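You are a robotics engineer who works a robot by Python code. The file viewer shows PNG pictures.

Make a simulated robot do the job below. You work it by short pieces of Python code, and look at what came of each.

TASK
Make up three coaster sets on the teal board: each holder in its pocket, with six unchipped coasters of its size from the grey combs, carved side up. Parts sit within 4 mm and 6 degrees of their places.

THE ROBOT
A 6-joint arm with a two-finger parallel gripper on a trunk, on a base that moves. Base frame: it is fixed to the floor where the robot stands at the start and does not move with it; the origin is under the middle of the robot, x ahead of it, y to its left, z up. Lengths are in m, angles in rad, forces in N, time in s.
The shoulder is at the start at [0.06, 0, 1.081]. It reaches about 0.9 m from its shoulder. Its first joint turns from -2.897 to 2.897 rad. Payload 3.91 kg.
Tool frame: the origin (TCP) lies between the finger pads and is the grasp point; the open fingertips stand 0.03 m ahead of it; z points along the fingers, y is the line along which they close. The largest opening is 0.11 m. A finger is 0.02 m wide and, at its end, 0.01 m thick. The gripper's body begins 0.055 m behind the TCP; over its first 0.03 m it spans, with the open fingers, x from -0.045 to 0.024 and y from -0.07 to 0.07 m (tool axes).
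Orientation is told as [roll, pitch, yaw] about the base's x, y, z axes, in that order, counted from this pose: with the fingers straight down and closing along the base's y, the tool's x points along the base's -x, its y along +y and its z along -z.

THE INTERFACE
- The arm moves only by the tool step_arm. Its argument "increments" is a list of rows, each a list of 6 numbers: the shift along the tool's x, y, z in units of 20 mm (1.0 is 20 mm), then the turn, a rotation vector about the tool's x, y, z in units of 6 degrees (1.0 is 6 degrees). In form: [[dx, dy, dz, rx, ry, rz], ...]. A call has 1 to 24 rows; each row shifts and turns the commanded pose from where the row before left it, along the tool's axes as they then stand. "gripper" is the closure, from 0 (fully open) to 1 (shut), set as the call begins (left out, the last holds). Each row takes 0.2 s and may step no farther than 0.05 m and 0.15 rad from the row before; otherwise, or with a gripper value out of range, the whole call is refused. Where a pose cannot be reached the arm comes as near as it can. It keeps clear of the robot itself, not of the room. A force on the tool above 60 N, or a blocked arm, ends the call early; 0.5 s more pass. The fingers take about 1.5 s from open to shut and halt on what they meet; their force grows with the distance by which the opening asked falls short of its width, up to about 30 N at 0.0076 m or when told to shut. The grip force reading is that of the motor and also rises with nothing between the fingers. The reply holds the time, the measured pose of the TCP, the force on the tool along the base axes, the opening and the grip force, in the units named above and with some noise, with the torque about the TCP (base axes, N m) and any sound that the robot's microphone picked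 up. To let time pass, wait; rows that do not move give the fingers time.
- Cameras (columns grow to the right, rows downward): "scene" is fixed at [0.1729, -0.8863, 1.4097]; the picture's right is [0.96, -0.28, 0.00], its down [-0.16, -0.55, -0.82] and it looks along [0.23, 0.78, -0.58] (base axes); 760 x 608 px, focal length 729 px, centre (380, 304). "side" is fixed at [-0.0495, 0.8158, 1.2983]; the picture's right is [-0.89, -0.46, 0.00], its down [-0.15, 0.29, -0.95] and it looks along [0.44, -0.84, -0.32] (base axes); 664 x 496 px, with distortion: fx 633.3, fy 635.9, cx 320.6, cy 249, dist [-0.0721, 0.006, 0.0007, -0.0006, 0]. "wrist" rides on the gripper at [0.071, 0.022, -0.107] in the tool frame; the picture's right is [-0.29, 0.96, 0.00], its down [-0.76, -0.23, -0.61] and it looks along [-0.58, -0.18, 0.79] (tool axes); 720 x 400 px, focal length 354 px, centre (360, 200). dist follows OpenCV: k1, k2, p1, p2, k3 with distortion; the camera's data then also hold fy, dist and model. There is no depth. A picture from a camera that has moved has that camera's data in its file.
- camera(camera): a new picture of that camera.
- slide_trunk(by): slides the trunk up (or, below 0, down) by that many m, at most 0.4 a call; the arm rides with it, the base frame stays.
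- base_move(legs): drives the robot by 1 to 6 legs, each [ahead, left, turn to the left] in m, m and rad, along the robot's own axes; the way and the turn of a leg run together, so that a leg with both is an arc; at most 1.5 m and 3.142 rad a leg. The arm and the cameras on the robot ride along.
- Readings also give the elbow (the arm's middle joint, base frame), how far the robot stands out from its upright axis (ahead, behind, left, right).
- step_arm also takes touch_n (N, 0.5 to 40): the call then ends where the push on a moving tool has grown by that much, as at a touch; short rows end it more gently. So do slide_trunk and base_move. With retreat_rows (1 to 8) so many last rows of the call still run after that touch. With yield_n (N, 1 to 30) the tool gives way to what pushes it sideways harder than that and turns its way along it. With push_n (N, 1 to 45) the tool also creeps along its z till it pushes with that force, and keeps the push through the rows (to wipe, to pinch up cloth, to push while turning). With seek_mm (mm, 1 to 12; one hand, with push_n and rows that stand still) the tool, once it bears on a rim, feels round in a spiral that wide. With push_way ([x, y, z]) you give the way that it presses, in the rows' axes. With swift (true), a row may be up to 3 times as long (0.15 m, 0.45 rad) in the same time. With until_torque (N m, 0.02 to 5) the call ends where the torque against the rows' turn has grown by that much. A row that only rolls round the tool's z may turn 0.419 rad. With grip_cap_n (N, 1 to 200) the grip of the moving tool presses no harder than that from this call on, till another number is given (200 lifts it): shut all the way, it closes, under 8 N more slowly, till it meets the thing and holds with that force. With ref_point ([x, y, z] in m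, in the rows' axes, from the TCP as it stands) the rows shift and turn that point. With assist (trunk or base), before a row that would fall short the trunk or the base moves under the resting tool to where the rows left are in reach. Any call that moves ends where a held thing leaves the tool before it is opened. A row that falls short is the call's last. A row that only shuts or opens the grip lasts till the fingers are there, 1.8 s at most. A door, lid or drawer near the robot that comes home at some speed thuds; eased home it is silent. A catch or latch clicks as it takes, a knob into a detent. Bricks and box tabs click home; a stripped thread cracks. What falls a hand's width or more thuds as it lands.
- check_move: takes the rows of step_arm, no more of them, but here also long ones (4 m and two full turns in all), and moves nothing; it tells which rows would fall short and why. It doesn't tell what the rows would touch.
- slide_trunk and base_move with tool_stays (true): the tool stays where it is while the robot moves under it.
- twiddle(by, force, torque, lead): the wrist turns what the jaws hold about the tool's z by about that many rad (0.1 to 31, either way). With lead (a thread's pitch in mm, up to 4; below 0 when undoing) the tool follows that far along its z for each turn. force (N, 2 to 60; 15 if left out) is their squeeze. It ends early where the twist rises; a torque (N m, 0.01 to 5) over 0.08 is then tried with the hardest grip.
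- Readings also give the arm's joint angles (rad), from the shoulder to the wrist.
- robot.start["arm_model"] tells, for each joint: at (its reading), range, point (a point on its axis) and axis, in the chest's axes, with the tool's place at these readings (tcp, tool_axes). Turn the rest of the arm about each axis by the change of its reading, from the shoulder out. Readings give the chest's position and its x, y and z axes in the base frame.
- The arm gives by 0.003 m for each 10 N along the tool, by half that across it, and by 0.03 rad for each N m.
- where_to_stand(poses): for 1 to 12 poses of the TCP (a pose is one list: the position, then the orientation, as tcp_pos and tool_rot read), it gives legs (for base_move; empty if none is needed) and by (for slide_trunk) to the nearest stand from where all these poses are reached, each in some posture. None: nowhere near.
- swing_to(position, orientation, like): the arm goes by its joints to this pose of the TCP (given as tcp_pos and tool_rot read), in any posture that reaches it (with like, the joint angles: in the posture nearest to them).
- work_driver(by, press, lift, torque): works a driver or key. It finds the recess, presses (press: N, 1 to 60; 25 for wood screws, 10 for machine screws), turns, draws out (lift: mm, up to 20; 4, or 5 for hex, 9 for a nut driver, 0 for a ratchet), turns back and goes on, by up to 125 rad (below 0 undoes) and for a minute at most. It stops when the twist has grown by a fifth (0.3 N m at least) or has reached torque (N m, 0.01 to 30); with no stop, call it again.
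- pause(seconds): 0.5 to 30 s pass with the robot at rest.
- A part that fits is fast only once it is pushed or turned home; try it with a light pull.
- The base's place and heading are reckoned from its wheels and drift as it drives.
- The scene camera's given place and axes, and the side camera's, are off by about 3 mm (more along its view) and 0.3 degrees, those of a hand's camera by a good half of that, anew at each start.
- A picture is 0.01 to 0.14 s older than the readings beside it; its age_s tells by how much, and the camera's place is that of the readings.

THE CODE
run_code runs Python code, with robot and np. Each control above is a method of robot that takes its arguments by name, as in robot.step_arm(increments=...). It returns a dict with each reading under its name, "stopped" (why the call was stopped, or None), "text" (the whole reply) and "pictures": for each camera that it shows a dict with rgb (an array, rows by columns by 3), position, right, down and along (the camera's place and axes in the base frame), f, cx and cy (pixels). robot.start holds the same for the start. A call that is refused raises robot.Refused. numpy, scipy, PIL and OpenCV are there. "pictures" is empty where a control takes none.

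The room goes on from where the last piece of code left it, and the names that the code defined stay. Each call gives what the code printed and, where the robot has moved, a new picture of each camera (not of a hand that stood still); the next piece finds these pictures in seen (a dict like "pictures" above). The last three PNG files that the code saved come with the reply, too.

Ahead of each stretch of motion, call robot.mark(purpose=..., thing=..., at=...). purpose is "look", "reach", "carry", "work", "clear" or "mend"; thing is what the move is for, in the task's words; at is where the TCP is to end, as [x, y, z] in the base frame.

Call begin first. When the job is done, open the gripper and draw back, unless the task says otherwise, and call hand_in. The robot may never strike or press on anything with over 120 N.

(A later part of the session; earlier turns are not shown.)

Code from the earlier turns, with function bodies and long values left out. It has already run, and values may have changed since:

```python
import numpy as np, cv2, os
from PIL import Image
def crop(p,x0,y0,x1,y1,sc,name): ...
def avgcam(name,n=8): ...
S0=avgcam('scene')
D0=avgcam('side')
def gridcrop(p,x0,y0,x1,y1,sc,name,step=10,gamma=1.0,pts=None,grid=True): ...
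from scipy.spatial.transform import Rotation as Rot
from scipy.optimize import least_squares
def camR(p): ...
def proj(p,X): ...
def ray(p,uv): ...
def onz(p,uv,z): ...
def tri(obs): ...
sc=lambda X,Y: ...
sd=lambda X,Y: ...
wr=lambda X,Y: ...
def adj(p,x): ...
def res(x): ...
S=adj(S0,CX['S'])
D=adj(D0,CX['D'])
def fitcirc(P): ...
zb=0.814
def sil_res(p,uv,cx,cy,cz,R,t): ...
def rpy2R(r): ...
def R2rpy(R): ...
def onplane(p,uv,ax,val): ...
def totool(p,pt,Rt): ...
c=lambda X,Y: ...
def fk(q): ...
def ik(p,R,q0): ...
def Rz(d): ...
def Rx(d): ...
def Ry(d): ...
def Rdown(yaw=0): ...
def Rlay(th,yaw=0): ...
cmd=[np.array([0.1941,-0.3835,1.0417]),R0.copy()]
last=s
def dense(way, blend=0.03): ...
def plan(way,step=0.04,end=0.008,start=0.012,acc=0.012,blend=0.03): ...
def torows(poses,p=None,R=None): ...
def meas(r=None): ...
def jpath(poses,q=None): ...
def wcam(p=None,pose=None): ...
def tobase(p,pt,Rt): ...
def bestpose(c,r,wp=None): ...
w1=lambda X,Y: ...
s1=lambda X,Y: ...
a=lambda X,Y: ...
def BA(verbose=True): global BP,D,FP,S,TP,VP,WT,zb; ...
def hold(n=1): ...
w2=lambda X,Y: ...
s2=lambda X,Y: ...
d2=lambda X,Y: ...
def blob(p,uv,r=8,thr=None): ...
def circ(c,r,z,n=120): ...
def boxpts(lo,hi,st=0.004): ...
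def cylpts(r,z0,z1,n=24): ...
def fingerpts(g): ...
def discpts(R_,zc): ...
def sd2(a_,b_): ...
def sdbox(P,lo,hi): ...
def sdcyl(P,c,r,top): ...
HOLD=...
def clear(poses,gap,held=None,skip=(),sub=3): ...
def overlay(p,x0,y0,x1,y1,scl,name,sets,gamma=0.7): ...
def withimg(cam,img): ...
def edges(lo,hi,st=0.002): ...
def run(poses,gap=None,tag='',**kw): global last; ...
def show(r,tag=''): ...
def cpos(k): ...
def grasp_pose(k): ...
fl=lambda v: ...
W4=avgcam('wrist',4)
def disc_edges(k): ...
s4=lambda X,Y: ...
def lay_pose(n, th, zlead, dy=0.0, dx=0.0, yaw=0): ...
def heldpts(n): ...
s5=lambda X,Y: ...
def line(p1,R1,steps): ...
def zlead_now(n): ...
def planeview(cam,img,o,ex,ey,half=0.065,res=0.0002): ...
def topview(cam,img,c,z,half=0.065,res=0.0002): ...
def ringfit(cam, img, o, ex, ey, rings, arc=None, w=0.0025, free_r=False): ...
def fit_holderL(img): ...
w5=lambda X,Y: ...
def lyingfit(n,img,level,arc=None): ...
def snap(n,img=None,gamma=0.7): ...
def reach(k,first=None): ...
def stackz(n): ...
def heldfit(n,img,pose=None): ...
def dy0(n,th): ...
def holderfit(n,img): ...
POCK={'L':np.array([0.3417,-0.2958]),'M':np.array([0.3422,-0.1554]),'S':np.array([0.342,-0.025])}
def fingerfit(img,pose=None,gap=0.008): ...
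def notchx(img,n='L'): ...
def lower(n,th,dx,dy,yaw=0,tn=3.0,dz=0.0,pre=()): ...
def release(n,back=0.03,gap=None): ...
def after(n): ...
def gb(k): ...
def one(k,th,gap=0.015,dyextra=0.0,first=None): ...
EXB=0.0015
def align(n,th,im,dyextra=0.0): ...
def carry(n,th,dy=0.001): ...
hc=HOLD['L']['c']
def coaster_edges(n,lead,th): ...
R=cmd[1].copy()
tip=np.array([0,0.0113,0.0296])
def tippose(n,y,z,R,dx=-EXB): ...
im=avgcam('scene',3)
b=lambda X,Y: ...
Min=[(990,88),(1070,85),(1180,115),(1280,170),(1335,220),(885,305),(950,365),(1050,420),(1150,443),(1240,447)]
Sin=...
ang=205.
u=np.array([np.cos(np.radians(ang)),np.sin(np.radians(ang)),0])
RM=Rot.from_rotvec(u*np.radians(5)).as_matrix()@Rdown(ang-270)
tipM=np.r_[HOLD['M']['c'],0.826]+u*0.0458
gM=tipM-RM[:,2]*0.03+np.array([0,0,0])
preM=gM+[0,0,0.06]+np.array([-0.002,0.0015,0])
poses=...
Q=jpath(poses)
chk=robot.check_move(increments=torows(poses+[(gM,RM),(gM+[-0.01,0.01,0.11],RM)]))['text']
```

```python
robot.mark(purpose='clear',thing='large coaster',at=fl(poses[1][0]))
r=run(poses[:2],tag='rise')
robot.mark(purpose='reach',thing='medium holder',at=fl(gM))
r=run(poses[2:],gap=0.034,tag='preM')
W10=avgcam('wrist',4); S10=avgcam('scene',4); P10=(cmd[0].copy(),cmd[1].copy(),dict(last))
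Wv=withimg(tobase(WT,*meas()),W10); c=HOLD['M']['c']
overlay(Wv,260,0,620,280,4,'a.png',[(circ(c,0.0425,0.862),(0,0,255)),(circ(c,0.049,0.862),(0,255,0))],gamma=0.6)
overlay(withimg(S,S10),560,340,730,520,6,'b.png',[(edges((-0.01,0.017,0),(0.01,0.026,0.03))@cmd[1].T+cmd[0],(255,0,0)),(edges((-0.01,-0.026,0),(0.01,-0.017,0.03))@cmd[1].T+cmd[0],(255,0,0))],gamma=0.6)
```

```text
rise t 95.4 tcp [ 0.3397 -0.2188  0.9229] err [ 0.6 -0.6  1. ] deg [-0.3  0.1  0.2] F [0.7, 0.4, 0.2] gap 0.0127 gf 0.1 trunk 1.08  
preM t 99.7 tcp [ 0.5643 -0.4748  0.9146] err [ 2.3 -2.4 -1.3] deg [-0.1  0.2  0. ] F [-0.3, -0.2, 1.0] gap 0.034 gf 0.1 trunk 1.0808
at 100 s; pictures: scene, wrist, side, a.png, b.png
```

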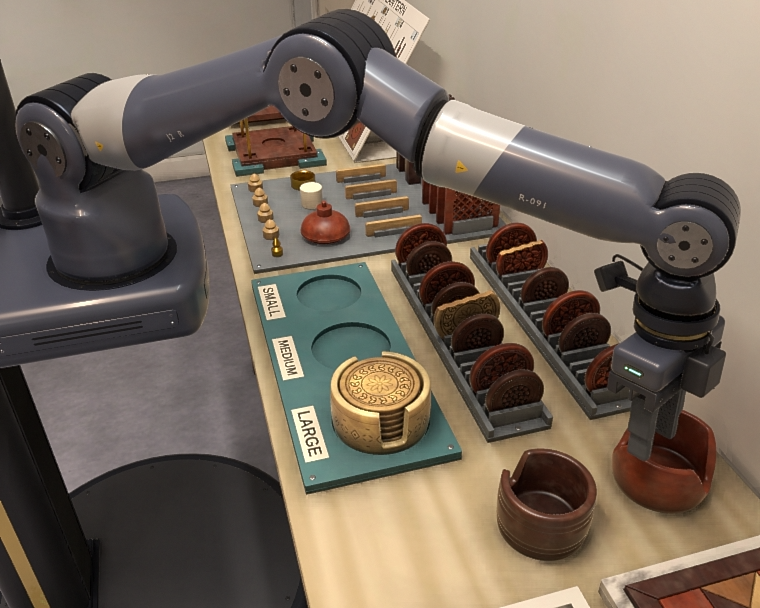

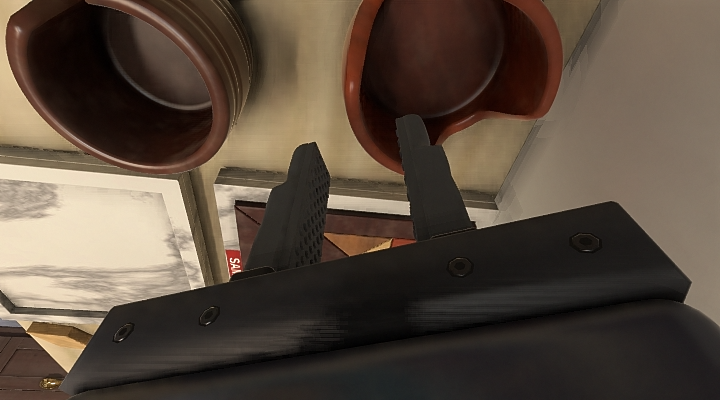

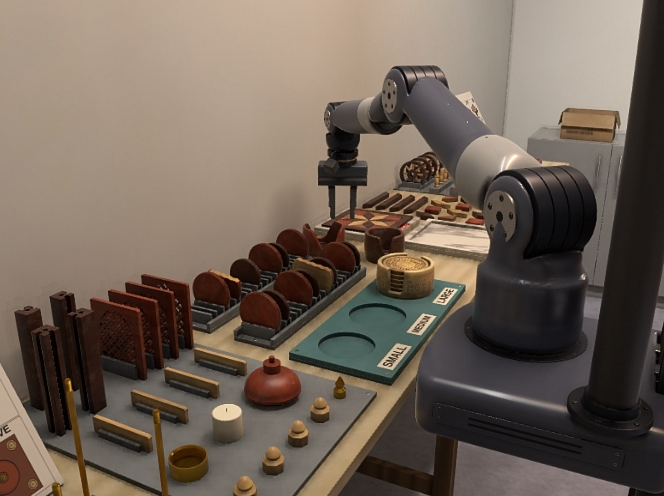

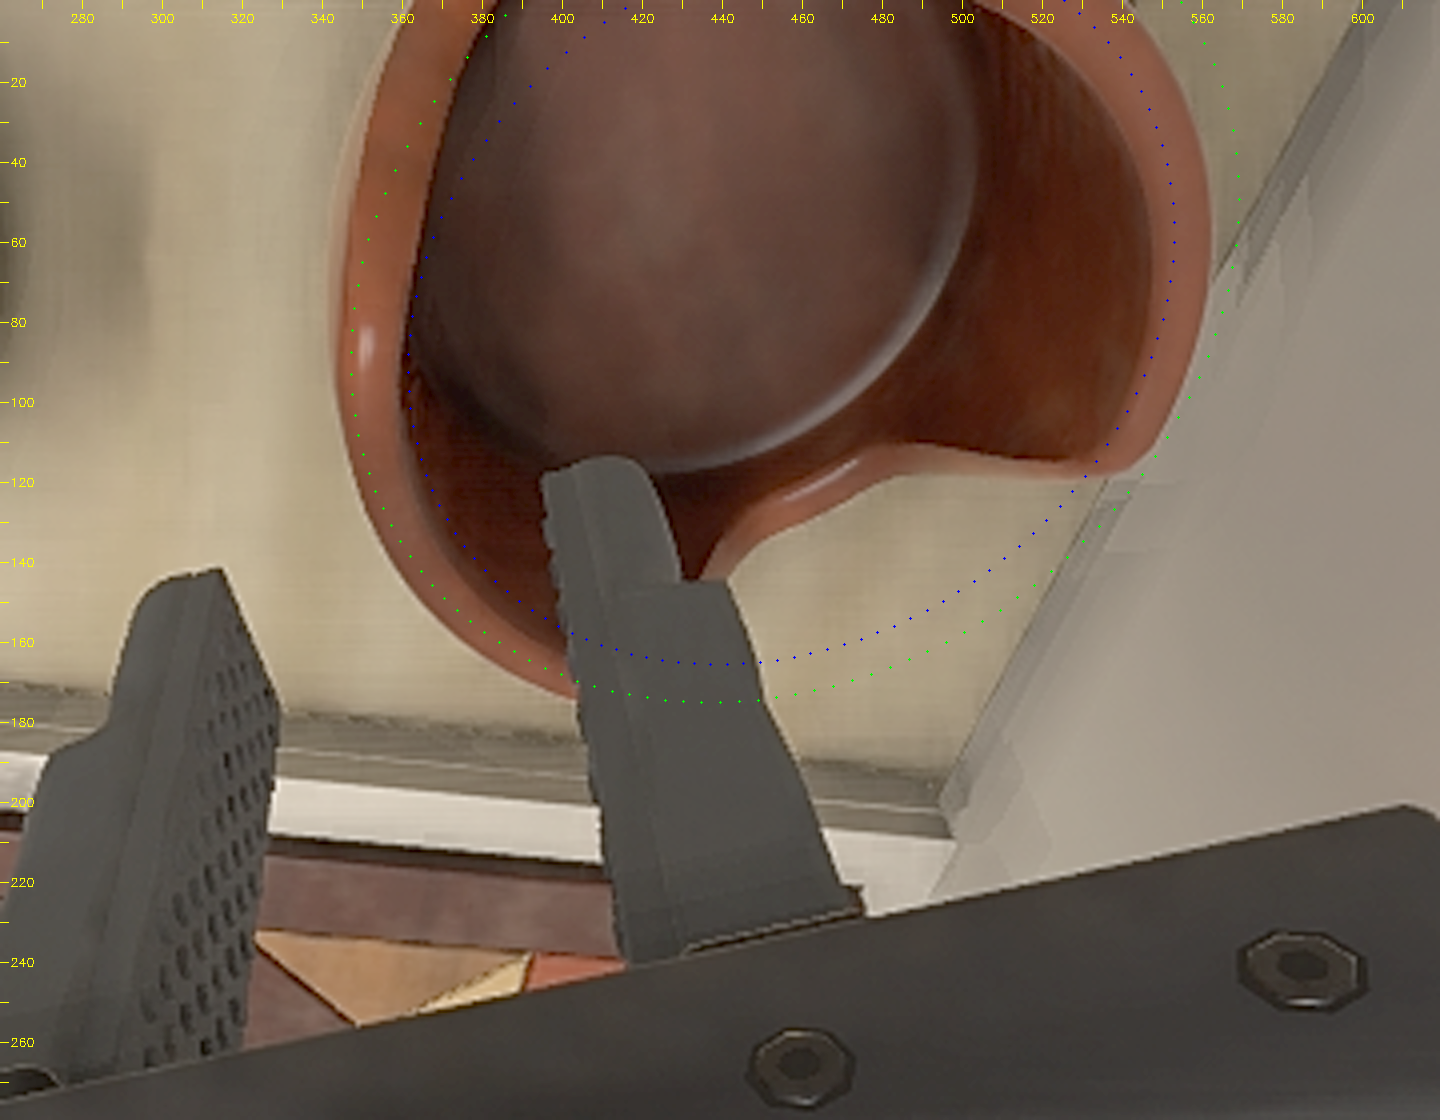

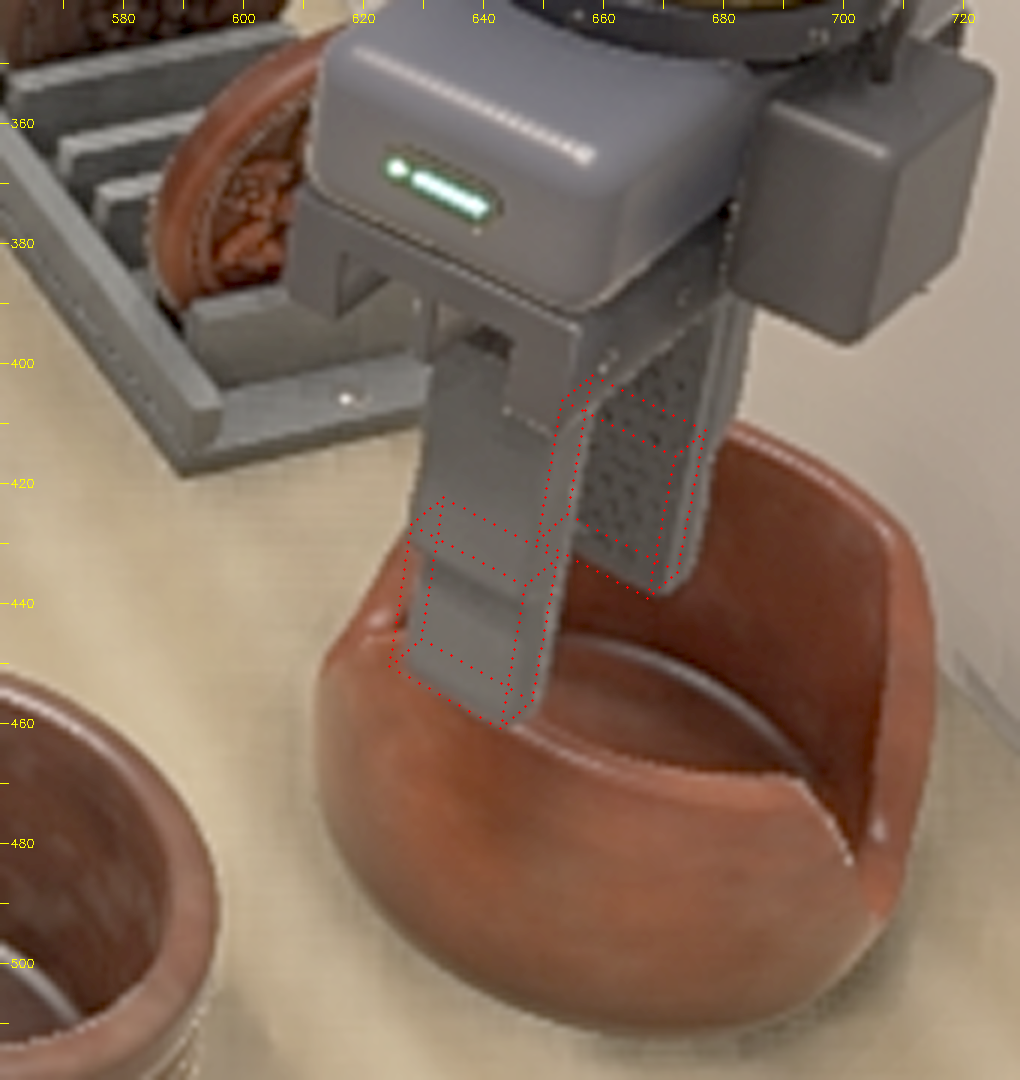

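```python
w=lambda X,Y:np.array([260+X/4,Y/4])
pts=[w(*q) for q in [(400,390),(412,480),(450,565),(520,630),(1040,22),(1100,85),(1140,170),(1152,270),(1135,370),(1100,440)]]
for z in [0.860,0.861,0.862]: print(z,fitcirc(onz(Wv,pts,z)))
cM=fitcirc(onz(Wv,pts,0.861))[0]; cM=0.7*cM+0.3*np.array([0.606,-0.4555]); print(cM)
err=np.array([0.002,-0.002,-0.001])
g2=gM+np.r_[cM-HOLD['M']['c'],0]-err; HOLD['M']['c']=cM
r=run(plan([(g2,RM)],step=0.025,end=0.004,acc=0.008),tag='down'); assert not r['stopped'] and np.linalg.norm(r['wrist_force'])<4
r=run(hold(1),gap=0.0,tag='grip')
WG=avgcam('wrist',3); SG=avgcam('scene',3)
gridcrop(WG,260,0,700,300,3,'a.png',gamma=0.6); gridcrop(SG,590,390,730,530,6,'b.png',gamma=0.6)
```

```text
0.86 (array([ 0.6057, -0.4591]), np.float64(0.0431), np.float64(0.0003))
0.861 (array([ 0.6054, -0.4587]), np.float64(0.0428), np.float64(0.0003))
0.862 (array([ 0.605 , -0.4582]), np.float64(0.0425), np.float64(0.0003))
[ 0.6056 -0.4577]
down t 101.1 tcp [ 0.5627 -0.4742  0.8551] err [ 1.1 -0.1 -1.8] deg [ 0.1  0.2 -0. ] F [0.4, 0.6, 0.0] gap 0.034 gf 0.1 trunk 1.0808  
grip t 101.9 tcp [ 0.5627 -0.4741  0.8557] err [ 1.1  0.  -1.2] deg [ 0.1  0.3 -0.1] F [0.0, 0.8, -0.4] gap 0.0101 gf 30.0 trunk 1.0808  ['mean force: [0.04, 0.06, 0.26]']
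at 102 s; pictures: scene, wrist, side, a.png, b.png
```

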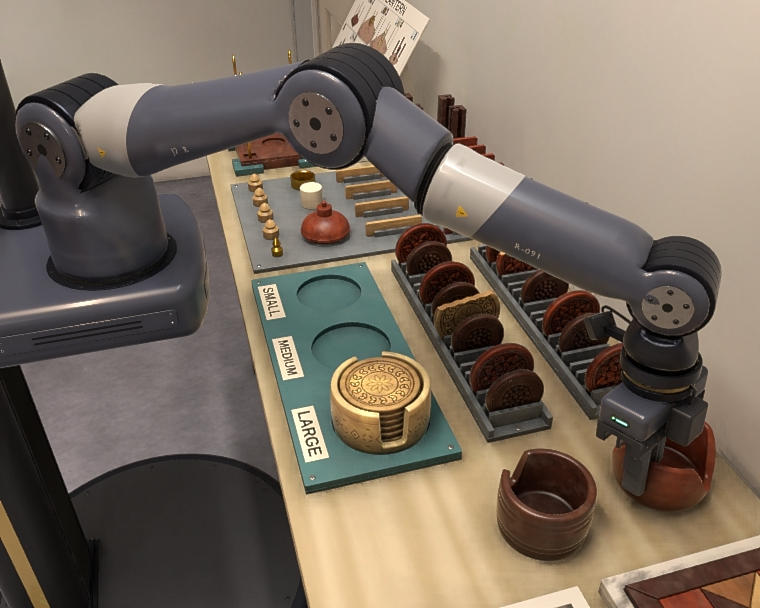

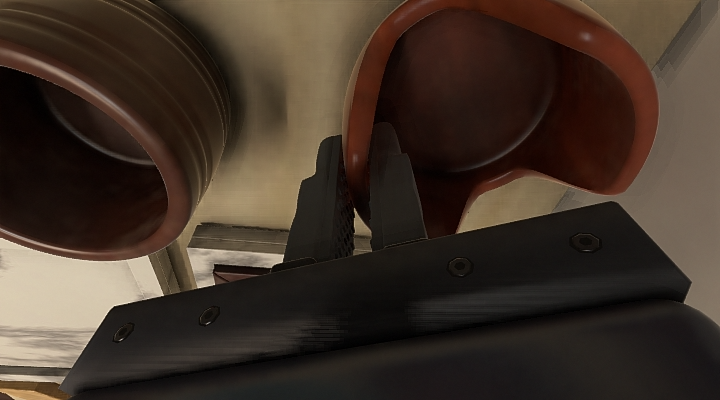

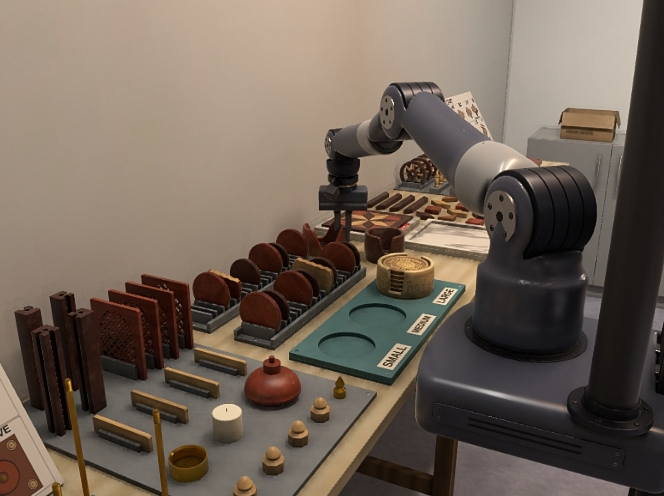

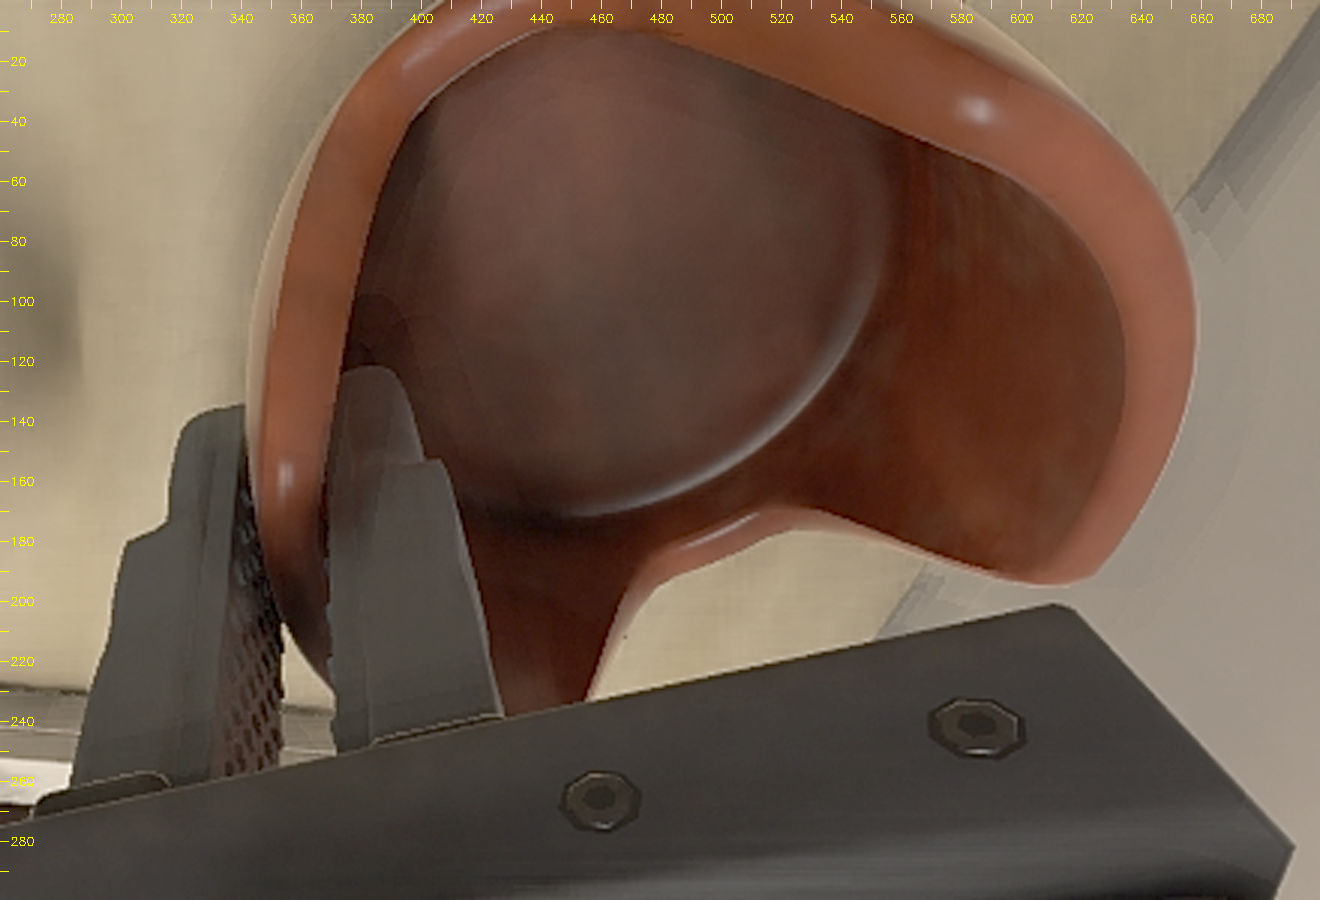

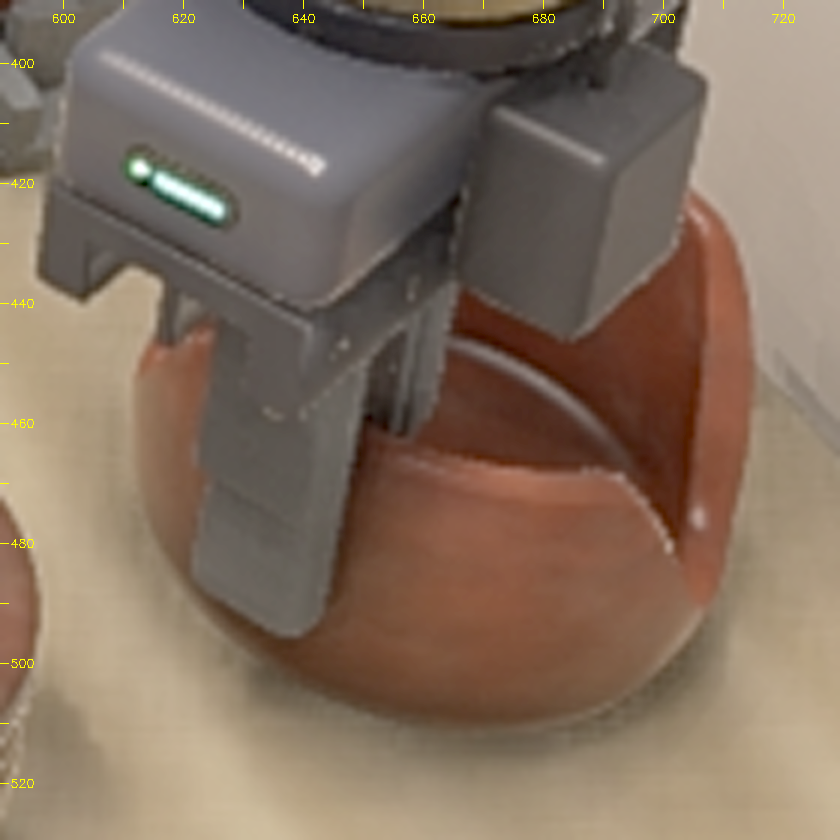

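```python
pg,Rg=bestpose(cmd,last); pg=np.array(last['tcp_pos']); Wv=tobase(WT,pg,cmd[1])
w=lambda X,Y:np.array([260+X/3,Y/3])
pts=[w(*q) for q in [(1020,185),(1080,240),(1120,320),(1125,400),(1105,490),(1070,555),(324,500),(326,560)]]
for z in [0.860,0.861,0.862]: print(z,fitcirc(onz(Wv,pts,z)))
cin=fitcirc(onz(Wv,pts,0.861))[0]; offM=pg-np.r_[cin,0.8]; print('tcp from holder base centre',offM)
RG=cmd[1].copy()
def hpM(c,z,yaw): return (np.r_[c,z]+Rz(yaw)@offM,Rz(yaw)@RG)
heldM=(np.vstack([cylpts(0.052,0,0.062,36),circ((0,0),0.03,0,12)])-offM)@RG
HM=HOLD.pop('M'); pM=POCK['M']-[0.001,0]
way=[hpM(cin+[-0.008,0.004],0.915,0)+(0.04,),hpM(0.5*(cin+pM),0.925,-20)+(0.05,),hpM(pM,0.91,-40)+(0.04,),hpM(pM,0.823,-40)]
poses=plan(way,end=0.003,acc=0.009,start=0.008)
c=clear([tuple(cmd)]+poses,0.01,heldM,skip=('table',)); Q=jpath(poses); print(len(poses),c,np.abs(np.diff(Q,axis=0)).max(0),Q[:,3].min())
chk=robot.check_move(increments=torows(poses[:24]))['text']; print(chk)
if c[0][0]>8 and chk.startswith('every'):
    robot.mark(purpose='carry',thing='medium holder',at=fl(hpM(pM,0.806,-40)[0]))
    r=run(poses,tag='over pocket')
    W11=avgcam('wrist',4); S11=avgcam('scene',4); D11=avgcam('side',4); P11=(cmd[0].copy(),cmd[1].copy(),dict(last))
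    gridcrop(W11,260,0,700,300,3,'a.png',gamma=0.6); gridcrop(S11,285,250,410,385,7,'b.png',gamma=0.6); gridcrop(D11,330,240,430,335,9,'c.png',gamma=0.6)
```

```text
0.86 (array([ 0.6078, -0.4605]), np.float64(0.0446), np.float64(0.0003))
0.861 (array([ 0.6071, -0.4598]), np.float64(0.0441), np.float64(0.0003))
0.862 (array([ 0.6065, -0.459 ]), np.float64(0.0436), np.float64(0.0003))
tcp from holder base centre [-0.0444 -0.0143  0.0557]
20 [(10.0, 'board'), (33.7, 'L'), (34.1, 'wall'), (34.6, ('A', 8))] [0.0471 0.1302 0.     0.2396 0.0281 0.1103 0.1189 0.    ] 0.40684397719213233
every row is in reach
over pocket t 107.0 tcp [ 0.2994 -0.1368  0.8793] err [1.5 1.  0.6] deg [0.2 0.2 0.2] F [-0.5, -0.1, -0.7] gap 0.01 gf 29.4 trunk 1.0794
at 107 s; pictures: scene, wrist, side, a.png, b.png, c.png
```

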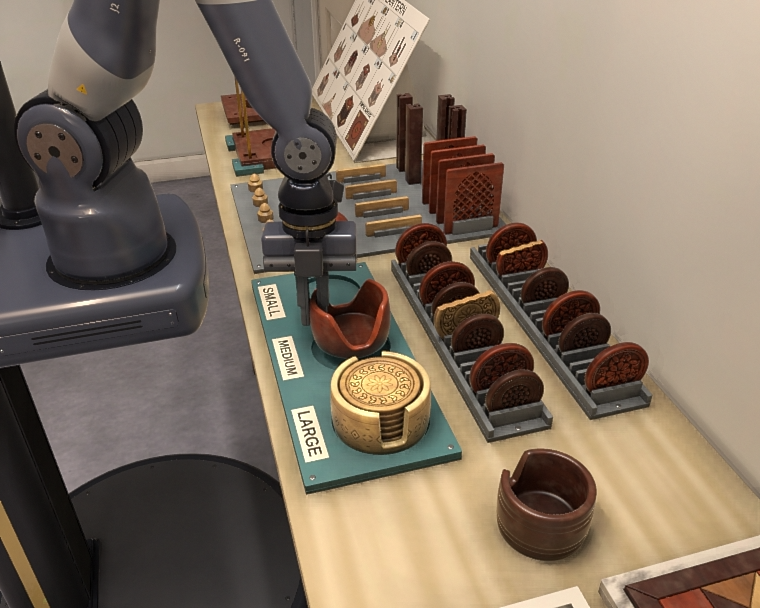

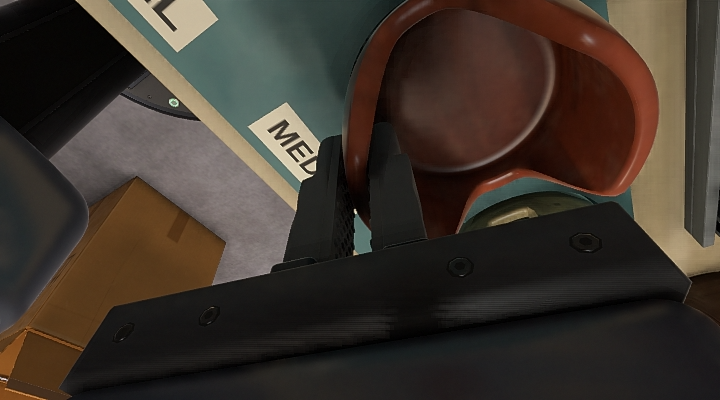

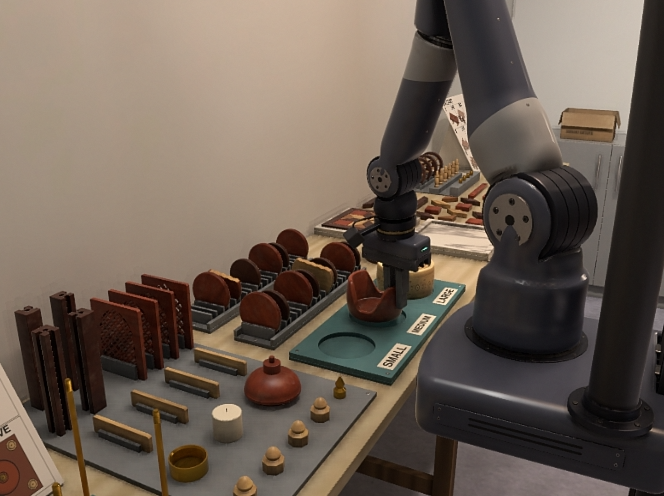

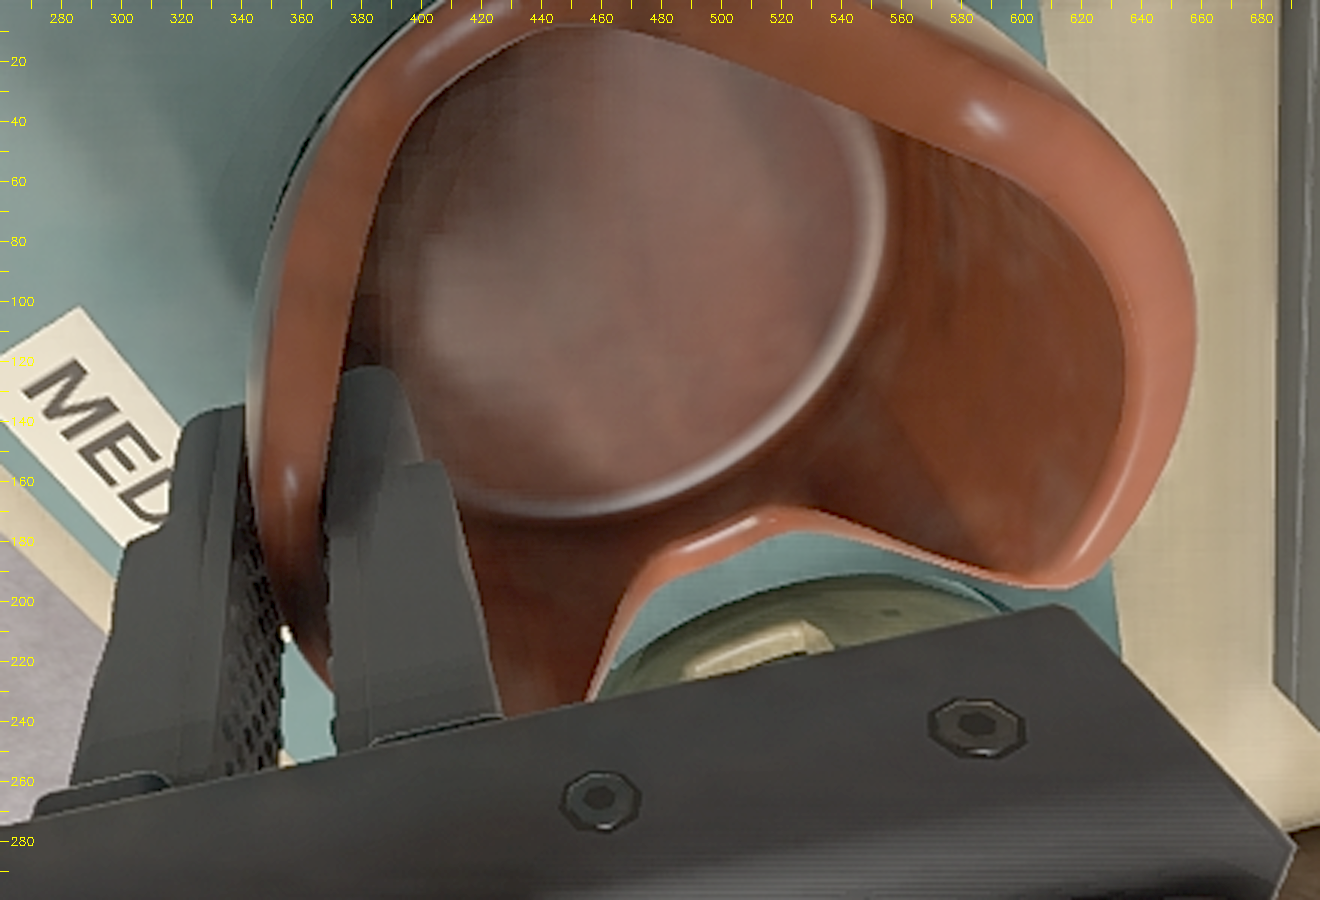

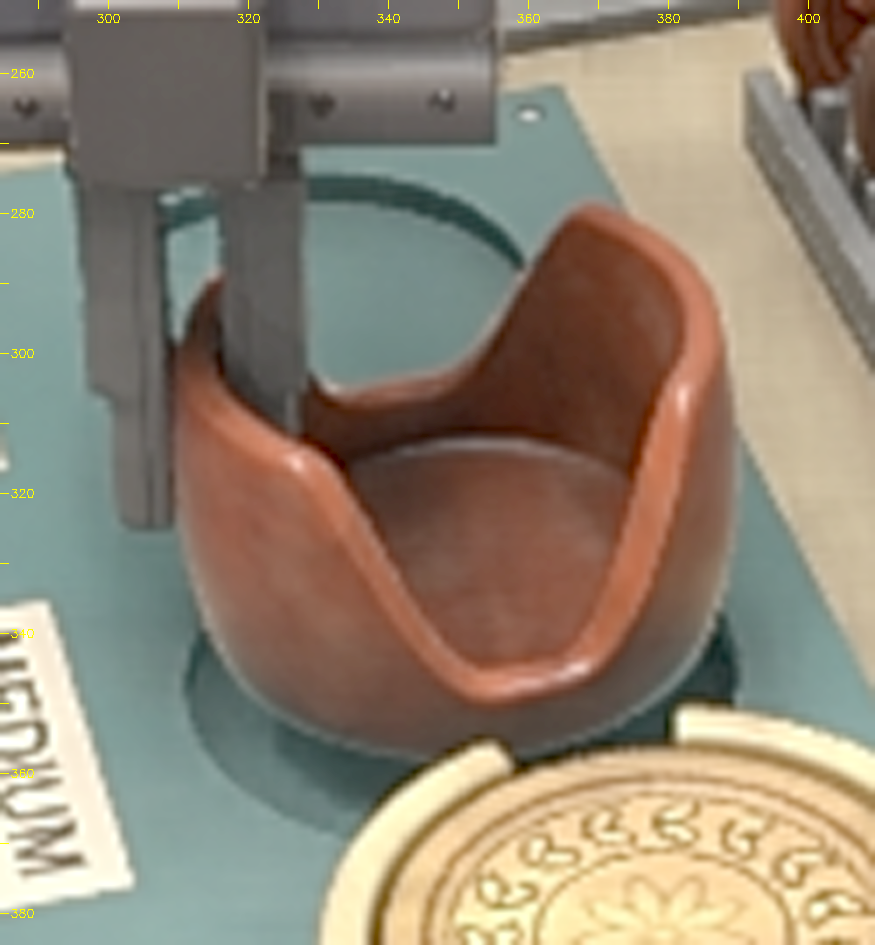

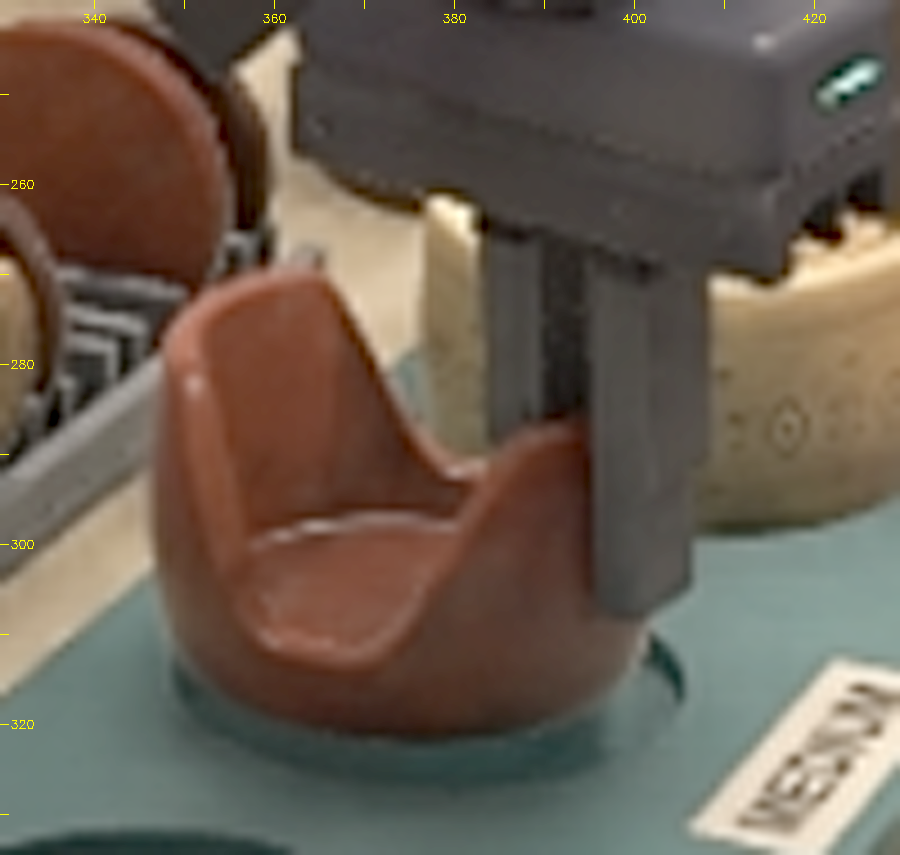

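```python
s11=lambda X,Y:np.array([285+X/7,250+Y/7]); d11=lambda X,Y:np.array([330+X/9,240+Y/9])
silT=[b(*q) for q in [(764,400),(772,480),(815,565),(890,635),(990,685),(1100,704),(1200,690),(1280,645),(1330,590),(1385,330)]]
silS=[s11(*q) for q in [(176,480),(183,560),(205,635),(260,705),(340,742),(430,757),(620,735),(690,670),(725,600),(738,490),(730,380)]]
silD=[d11(*q) for q in [(160,380),(152,480),(160,580),(180,650),(235,705),(320,733),(430,740),(540,722),(610,680),(645,625)]]
def rev_res(cam,uv,base,tilt,prof):
    R=Rot.from_rotvec([tilt[0],tilt[1],0]).as_matrix(); d=ray(cam,uv)@R; o=R.T@(cam['position']-base)
    zs=np.linspace(0,0.06,61); rr=np.interp(zs,[0,0.004,0.012,0.025,0.04,0.06],prof)
    t=(zs[None]-o[2])/d[:,2:3]; return (np.hypot(o[0]+t*d[:,:1],o[1]+t*d[:,1:2])-rr).min(1)
prof0=np.array([0.044,0.047,0.050,0.0515,0.051,0.049])
def f(x):
    return np.r_[rev_res(S,silT,np.r_[x[0:2],0.8],(0,0),x[7:])/0.0003,rev_res(S,silS,x[2:5],x[5:7],x[7:])/0.0003,rev_res(D,silD,x[2:5],x[5:7],x[7:])/0.0004,(x[7:]-prof0)/0.002,(x[0:2]-[0.6056,-0.4565])/0.001,x[5:7]/0.03,(x[4]-0.8245)/0.0015]
so=least_squares(f,np.r_[0.6056,-0.4565,0.343,-0.155,0.824,0,0,prof0],x_scale=0.001); x=so.x
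print('table',x[:2],'held base',x[2:5],'tilt deg',np.degrees(x[5:7]),'profile',x[7:],np.std(so.fun))
Rt_=Rot.from_rotvec([x[5],x[6],0]).as_matrix()
sets=[(circ((0,0),0.0425,0.0615)@Rt_.T+x[2:5],(0,0,255)),(circ((0,0),0.049,0.0615)@Rt_.T+x[2:5],(0,255,0)),(circ((0,0),0.0425,0.007)@Rt_.T+x[2:5],(255,255,0)),(circ(POCK['M'],0.052,zb),(255,0,255))]
overlay(withimg(S,S11),285,250,410,385,7,'b.png',sets,gamma=0.6); overlay(withimg(D,D11),330,240,430,335,9,'c.png',sets,gamma=0.6)
overlay(withimg(tobase(WT,*meas()),W11),260,0,700,300,3,'a.png',sets,gamma=0.6)
```

```text
table [ 0.6062 -0.4549] held base [ 0.342  -0.1512  0.8228] tilt deg [-2.1344  4.1763] profile [0.0457 0.0475 0.0497 0.0523 0.0506 0.0459] 2.130265256678727
at 107 s; pictures: b.png, c.png, a.png
```

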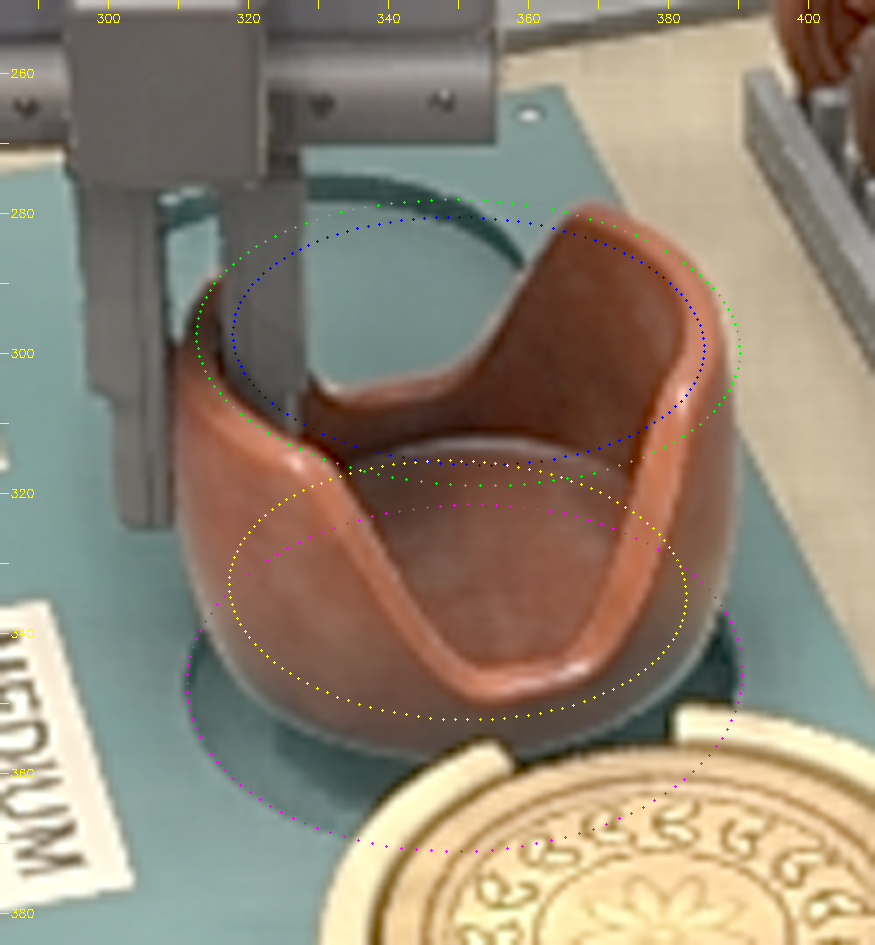

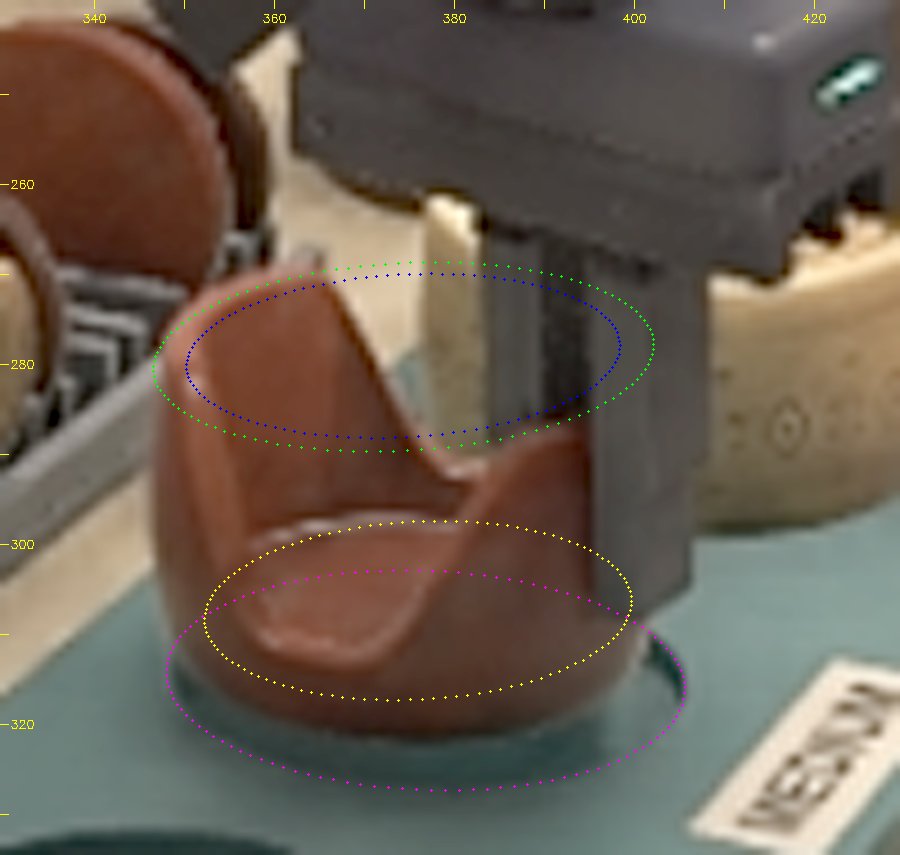

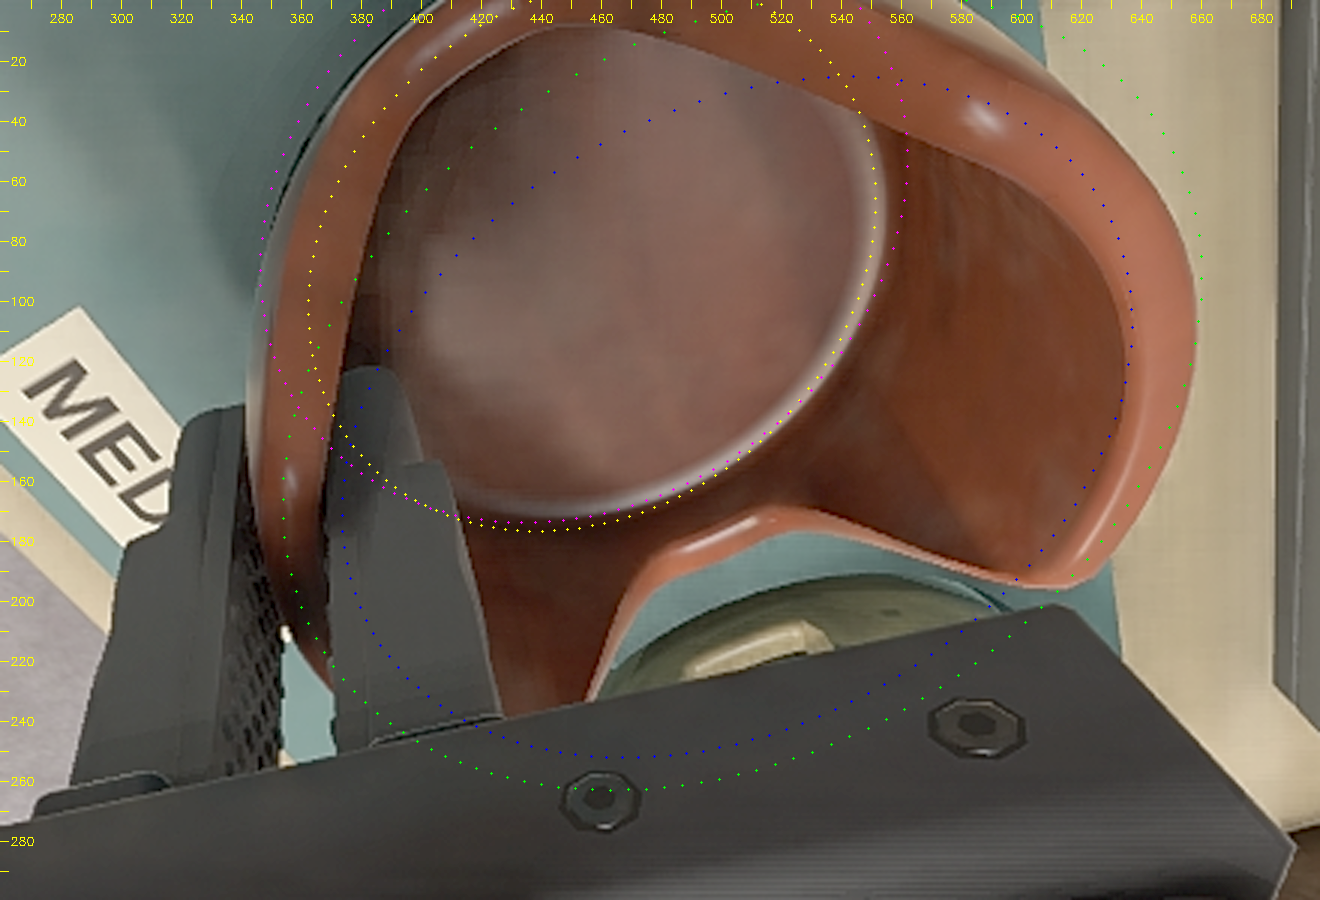

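```python
w=lambda X,Y:np.array([260+X/3,Y/3]); Wv=tobase(WT,*bestpose(cmd,last))
def circ_res(cam,uv,base,tilt,r_,z):
    R=Rot.from_rotvec([tilt[0],tilt[1],0]).as_matrix(); C=proj(cam,circ((0,0),r_,z,720)@R.T+base)
    cen=C.mean(0); out=[]
    for q in uv:
        dd=np.linalg.norm(C-q,axis=1); i=dd.argmin(); t=C[(i+1)%720]-C[i-1]; t/=np.linalg.norm(t); out.append((q-C[i])@np.array([t[1],-t[0]]))
    return np.array(out)
obs=[(S,[s11(*q) for q in [(610,228),(655,260),(680,305),(683,350),(222,360),(250,405),(290,432)]],'in',0.5),
(S,[s11(*q) for q in [(600,205),(660,230),(705,285),(722,340),(178,350),(190,305)]],'out',0.5),
(S,[s11(*q) for q in [(370,460),(430,445),(490,442),(560,450),(620,468)]],'fl',0.6),
(D,[d11(*q) for q in [(200,365),(215,325),(260,295),(310,287)]],'in',0.5),
(D,[d11(*q) for q in [(165,350),(200,300),(260,272),(310,267)]],'out',0.5),
(D,[d11(*q) for q in [(260,545),(320,525),(390,517),(450,522)]],'fl',0.6),
(Wv,[w(*q) for q in [(1020,185),(1080,240),(1120,320),(1125,400),(1105,490),(1070,555),(324,500),(326,560)]],'in',2),
(Wv,[w(*q) for q in [(1130,160),(1180,240),(1197,330),(1170,460),(1110,560)]],'out',2),
(Wv,[w(*q) for q in [(480,503),(560,512),(650,498),(740,455),(820,370),(868,270),(876,200),(862,130)]],'fl',2)]
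def f(x):
    G={'in':(0.0427,0.0605),'out':(x[5],0.0605),'fl':(x[6],x[7])}
    return np.r_[np.concatenate([circ_res(c_,uv,x[:3],x[3:5],*G[k_])/sg for c_,uv,k_,sg in obs]),(x[5:]-[0.049,0.0418,0.008])/0.001]
so=least_squares(f,[0.343,-0.155,0.824,0,0,0.049,0.0418,0.008],x_scale=0.001,diff_step=1e-4); x=so.x
print(x,np.degrees(x[3:5]),np.std(so.fun),np.sqrt(np.diag(np.linalg.inv(so.jac.T@so.jac))))
Rt_=Rot.from_rotvec([x[3],x[4],0]).as_matrix()
sets=[(circ((0,0),0.0427,0.0605)@Rt_.T+x[:3],(0,0,255)),(circ((0,0),x[5],0.0605)@Rt_.T+x[:3],(0,255,0)),(circ((0,0),x[6],x[7])@Rt_.T+x[:3],(255,255,0)),(circ((0,0),0.047,0.002)@Rt_.T+x[:3],(255,0,255))]
A_=overlay(withimg(S,S11),295,265,400,375,7,'b.png',sets,gamma=0.6); B_=overlay(withimg(D,D11),335,255,415,332,10,'b.png',sets,gamma=0.6)
Image.fromarray(np.hstack([A_,B_])).save('b.png')
```

```text
[ 0.342  -0.1501  0.8263  0.0088  0.0103  0.0486  0.0406  0.0066] [0.505  0.5881] 1.3966142944391828 [0.0003 0.0003 0.0003 0.0057 0.0054 0.0002 0.0005 0.0005]
at 107 s; pictures: b.png
```

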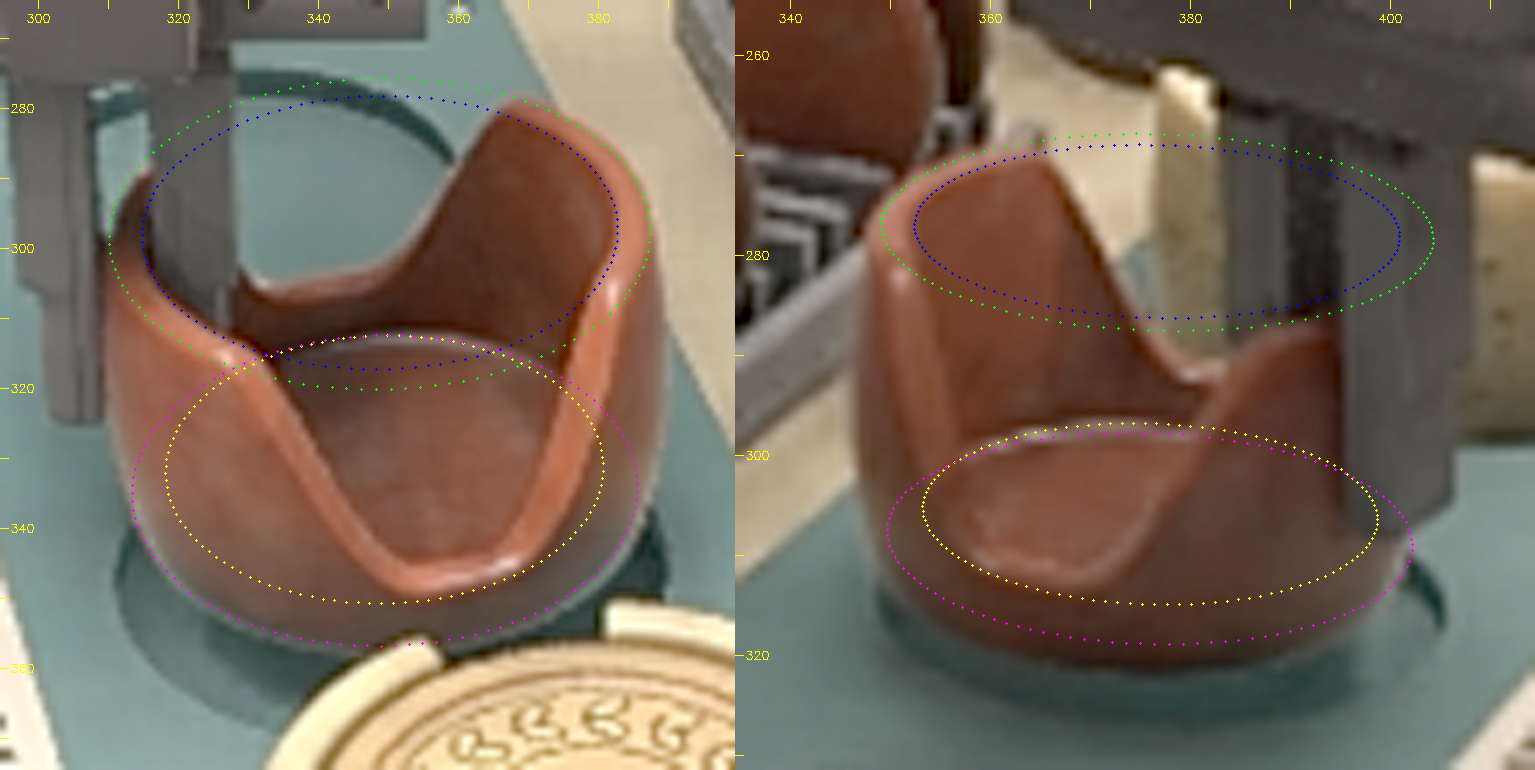

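```python
for name,use in {'S+D':(S,D),'S+W':(S,Wv),'all':(S,D,Wv)}.items():
    def f(x):
        G={'in':(x[8],0.0605),'out':(x[5],0.0605),'fl':(x[6],x[7])}
        return np.r_[np.concatenate([circ_res(c_,uv,x[:3],x[3:5],*G[k_])/sg for c_,uv,k_,sg in obs if any(c_ is u_ for u_ in use)]),(x[5:]-[0.049,0.0418,0.008,0.0428])/0.001,x[3:5]/0.02]
    so=least_squares(f,[0.343,-0.153,0.824,0,0,0.049,0.0418,0.008,0.0428],x_scale=0.001,diff_step=1e-4); print(name,so.x,np.degrees(so.x[3:5]),np.std(so.fun).round(2))
for cam,sil in ((S,silS[2:9]),(D,silD[3:])):
    pass
def f(x):
    prof=np.array([x[5],x[6],x[7],0.0515,0.051,0.049])
    return np.r_[rev_res(S,silT[2:8],np.r_[x[0:2],0.8],(0,0),prof)/0.0003,rev_res(S,silS[1:10],x[2:5],(0,0),prof)/0.0003,rev_res(D,silD[1:],x[2:5],(0,0),prof)/0.0004,(x[5:]-prof0[:3])/0.002,(x[0:2]-[0.6058,-0.456])/0.001]
so=least_squares(f,np.r_[0.6056,-0.4565,0.343,-0.155,0.824,prof0[:3]],x_scale=0.001); print('outline',so.x,np.std(so.fun))
print('pocket side',ringfit(D,D0,np.r_[POCK['M'],zb],[1,0,0],[0,1,0],[(0.052,1)],arc=[(210,380)],w=0.004),'scene',ringfit(S,S0,np.r_[POCK['M'],zb],[1,0,0],[0,1,0],[(0.052,1)],arc=[(0,150)]))
```

```text
S+D [ 0.3444 -0.1478  0.8243 -0.0151 -0.0098  0.0488  0.0412  0.0068  0.0421] [-0.8663 -0.5605] 0.74
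S+W [ 0.3428 -0.1504  0.8271  0.0036 -0.005   0.048   0.0396  0.0067  0.0419] [ 0.207  -0.2857] 0.94
all [ 0.3425 -0.1499  0.8263  0.0038  0.004   0.0483  0.0403  0.0066  0.042 ] [0.2198 0.2274] 1.27
outline [ 0.6054 -0.4552  0.3441 -0.1494  0.8223  0.045   0.0478  0.05  ] 2.731621596516963
pocket side (array([-0.0004, -0.0005]), array([-0.0002]), np.float64(0.0003601880477552598)) scene (array([-0.0005, -0.0004]), array([-0.0001]), np.float64(0.00017349009455780372))
at 107 s; pictures: none, as the robot has not moved
```

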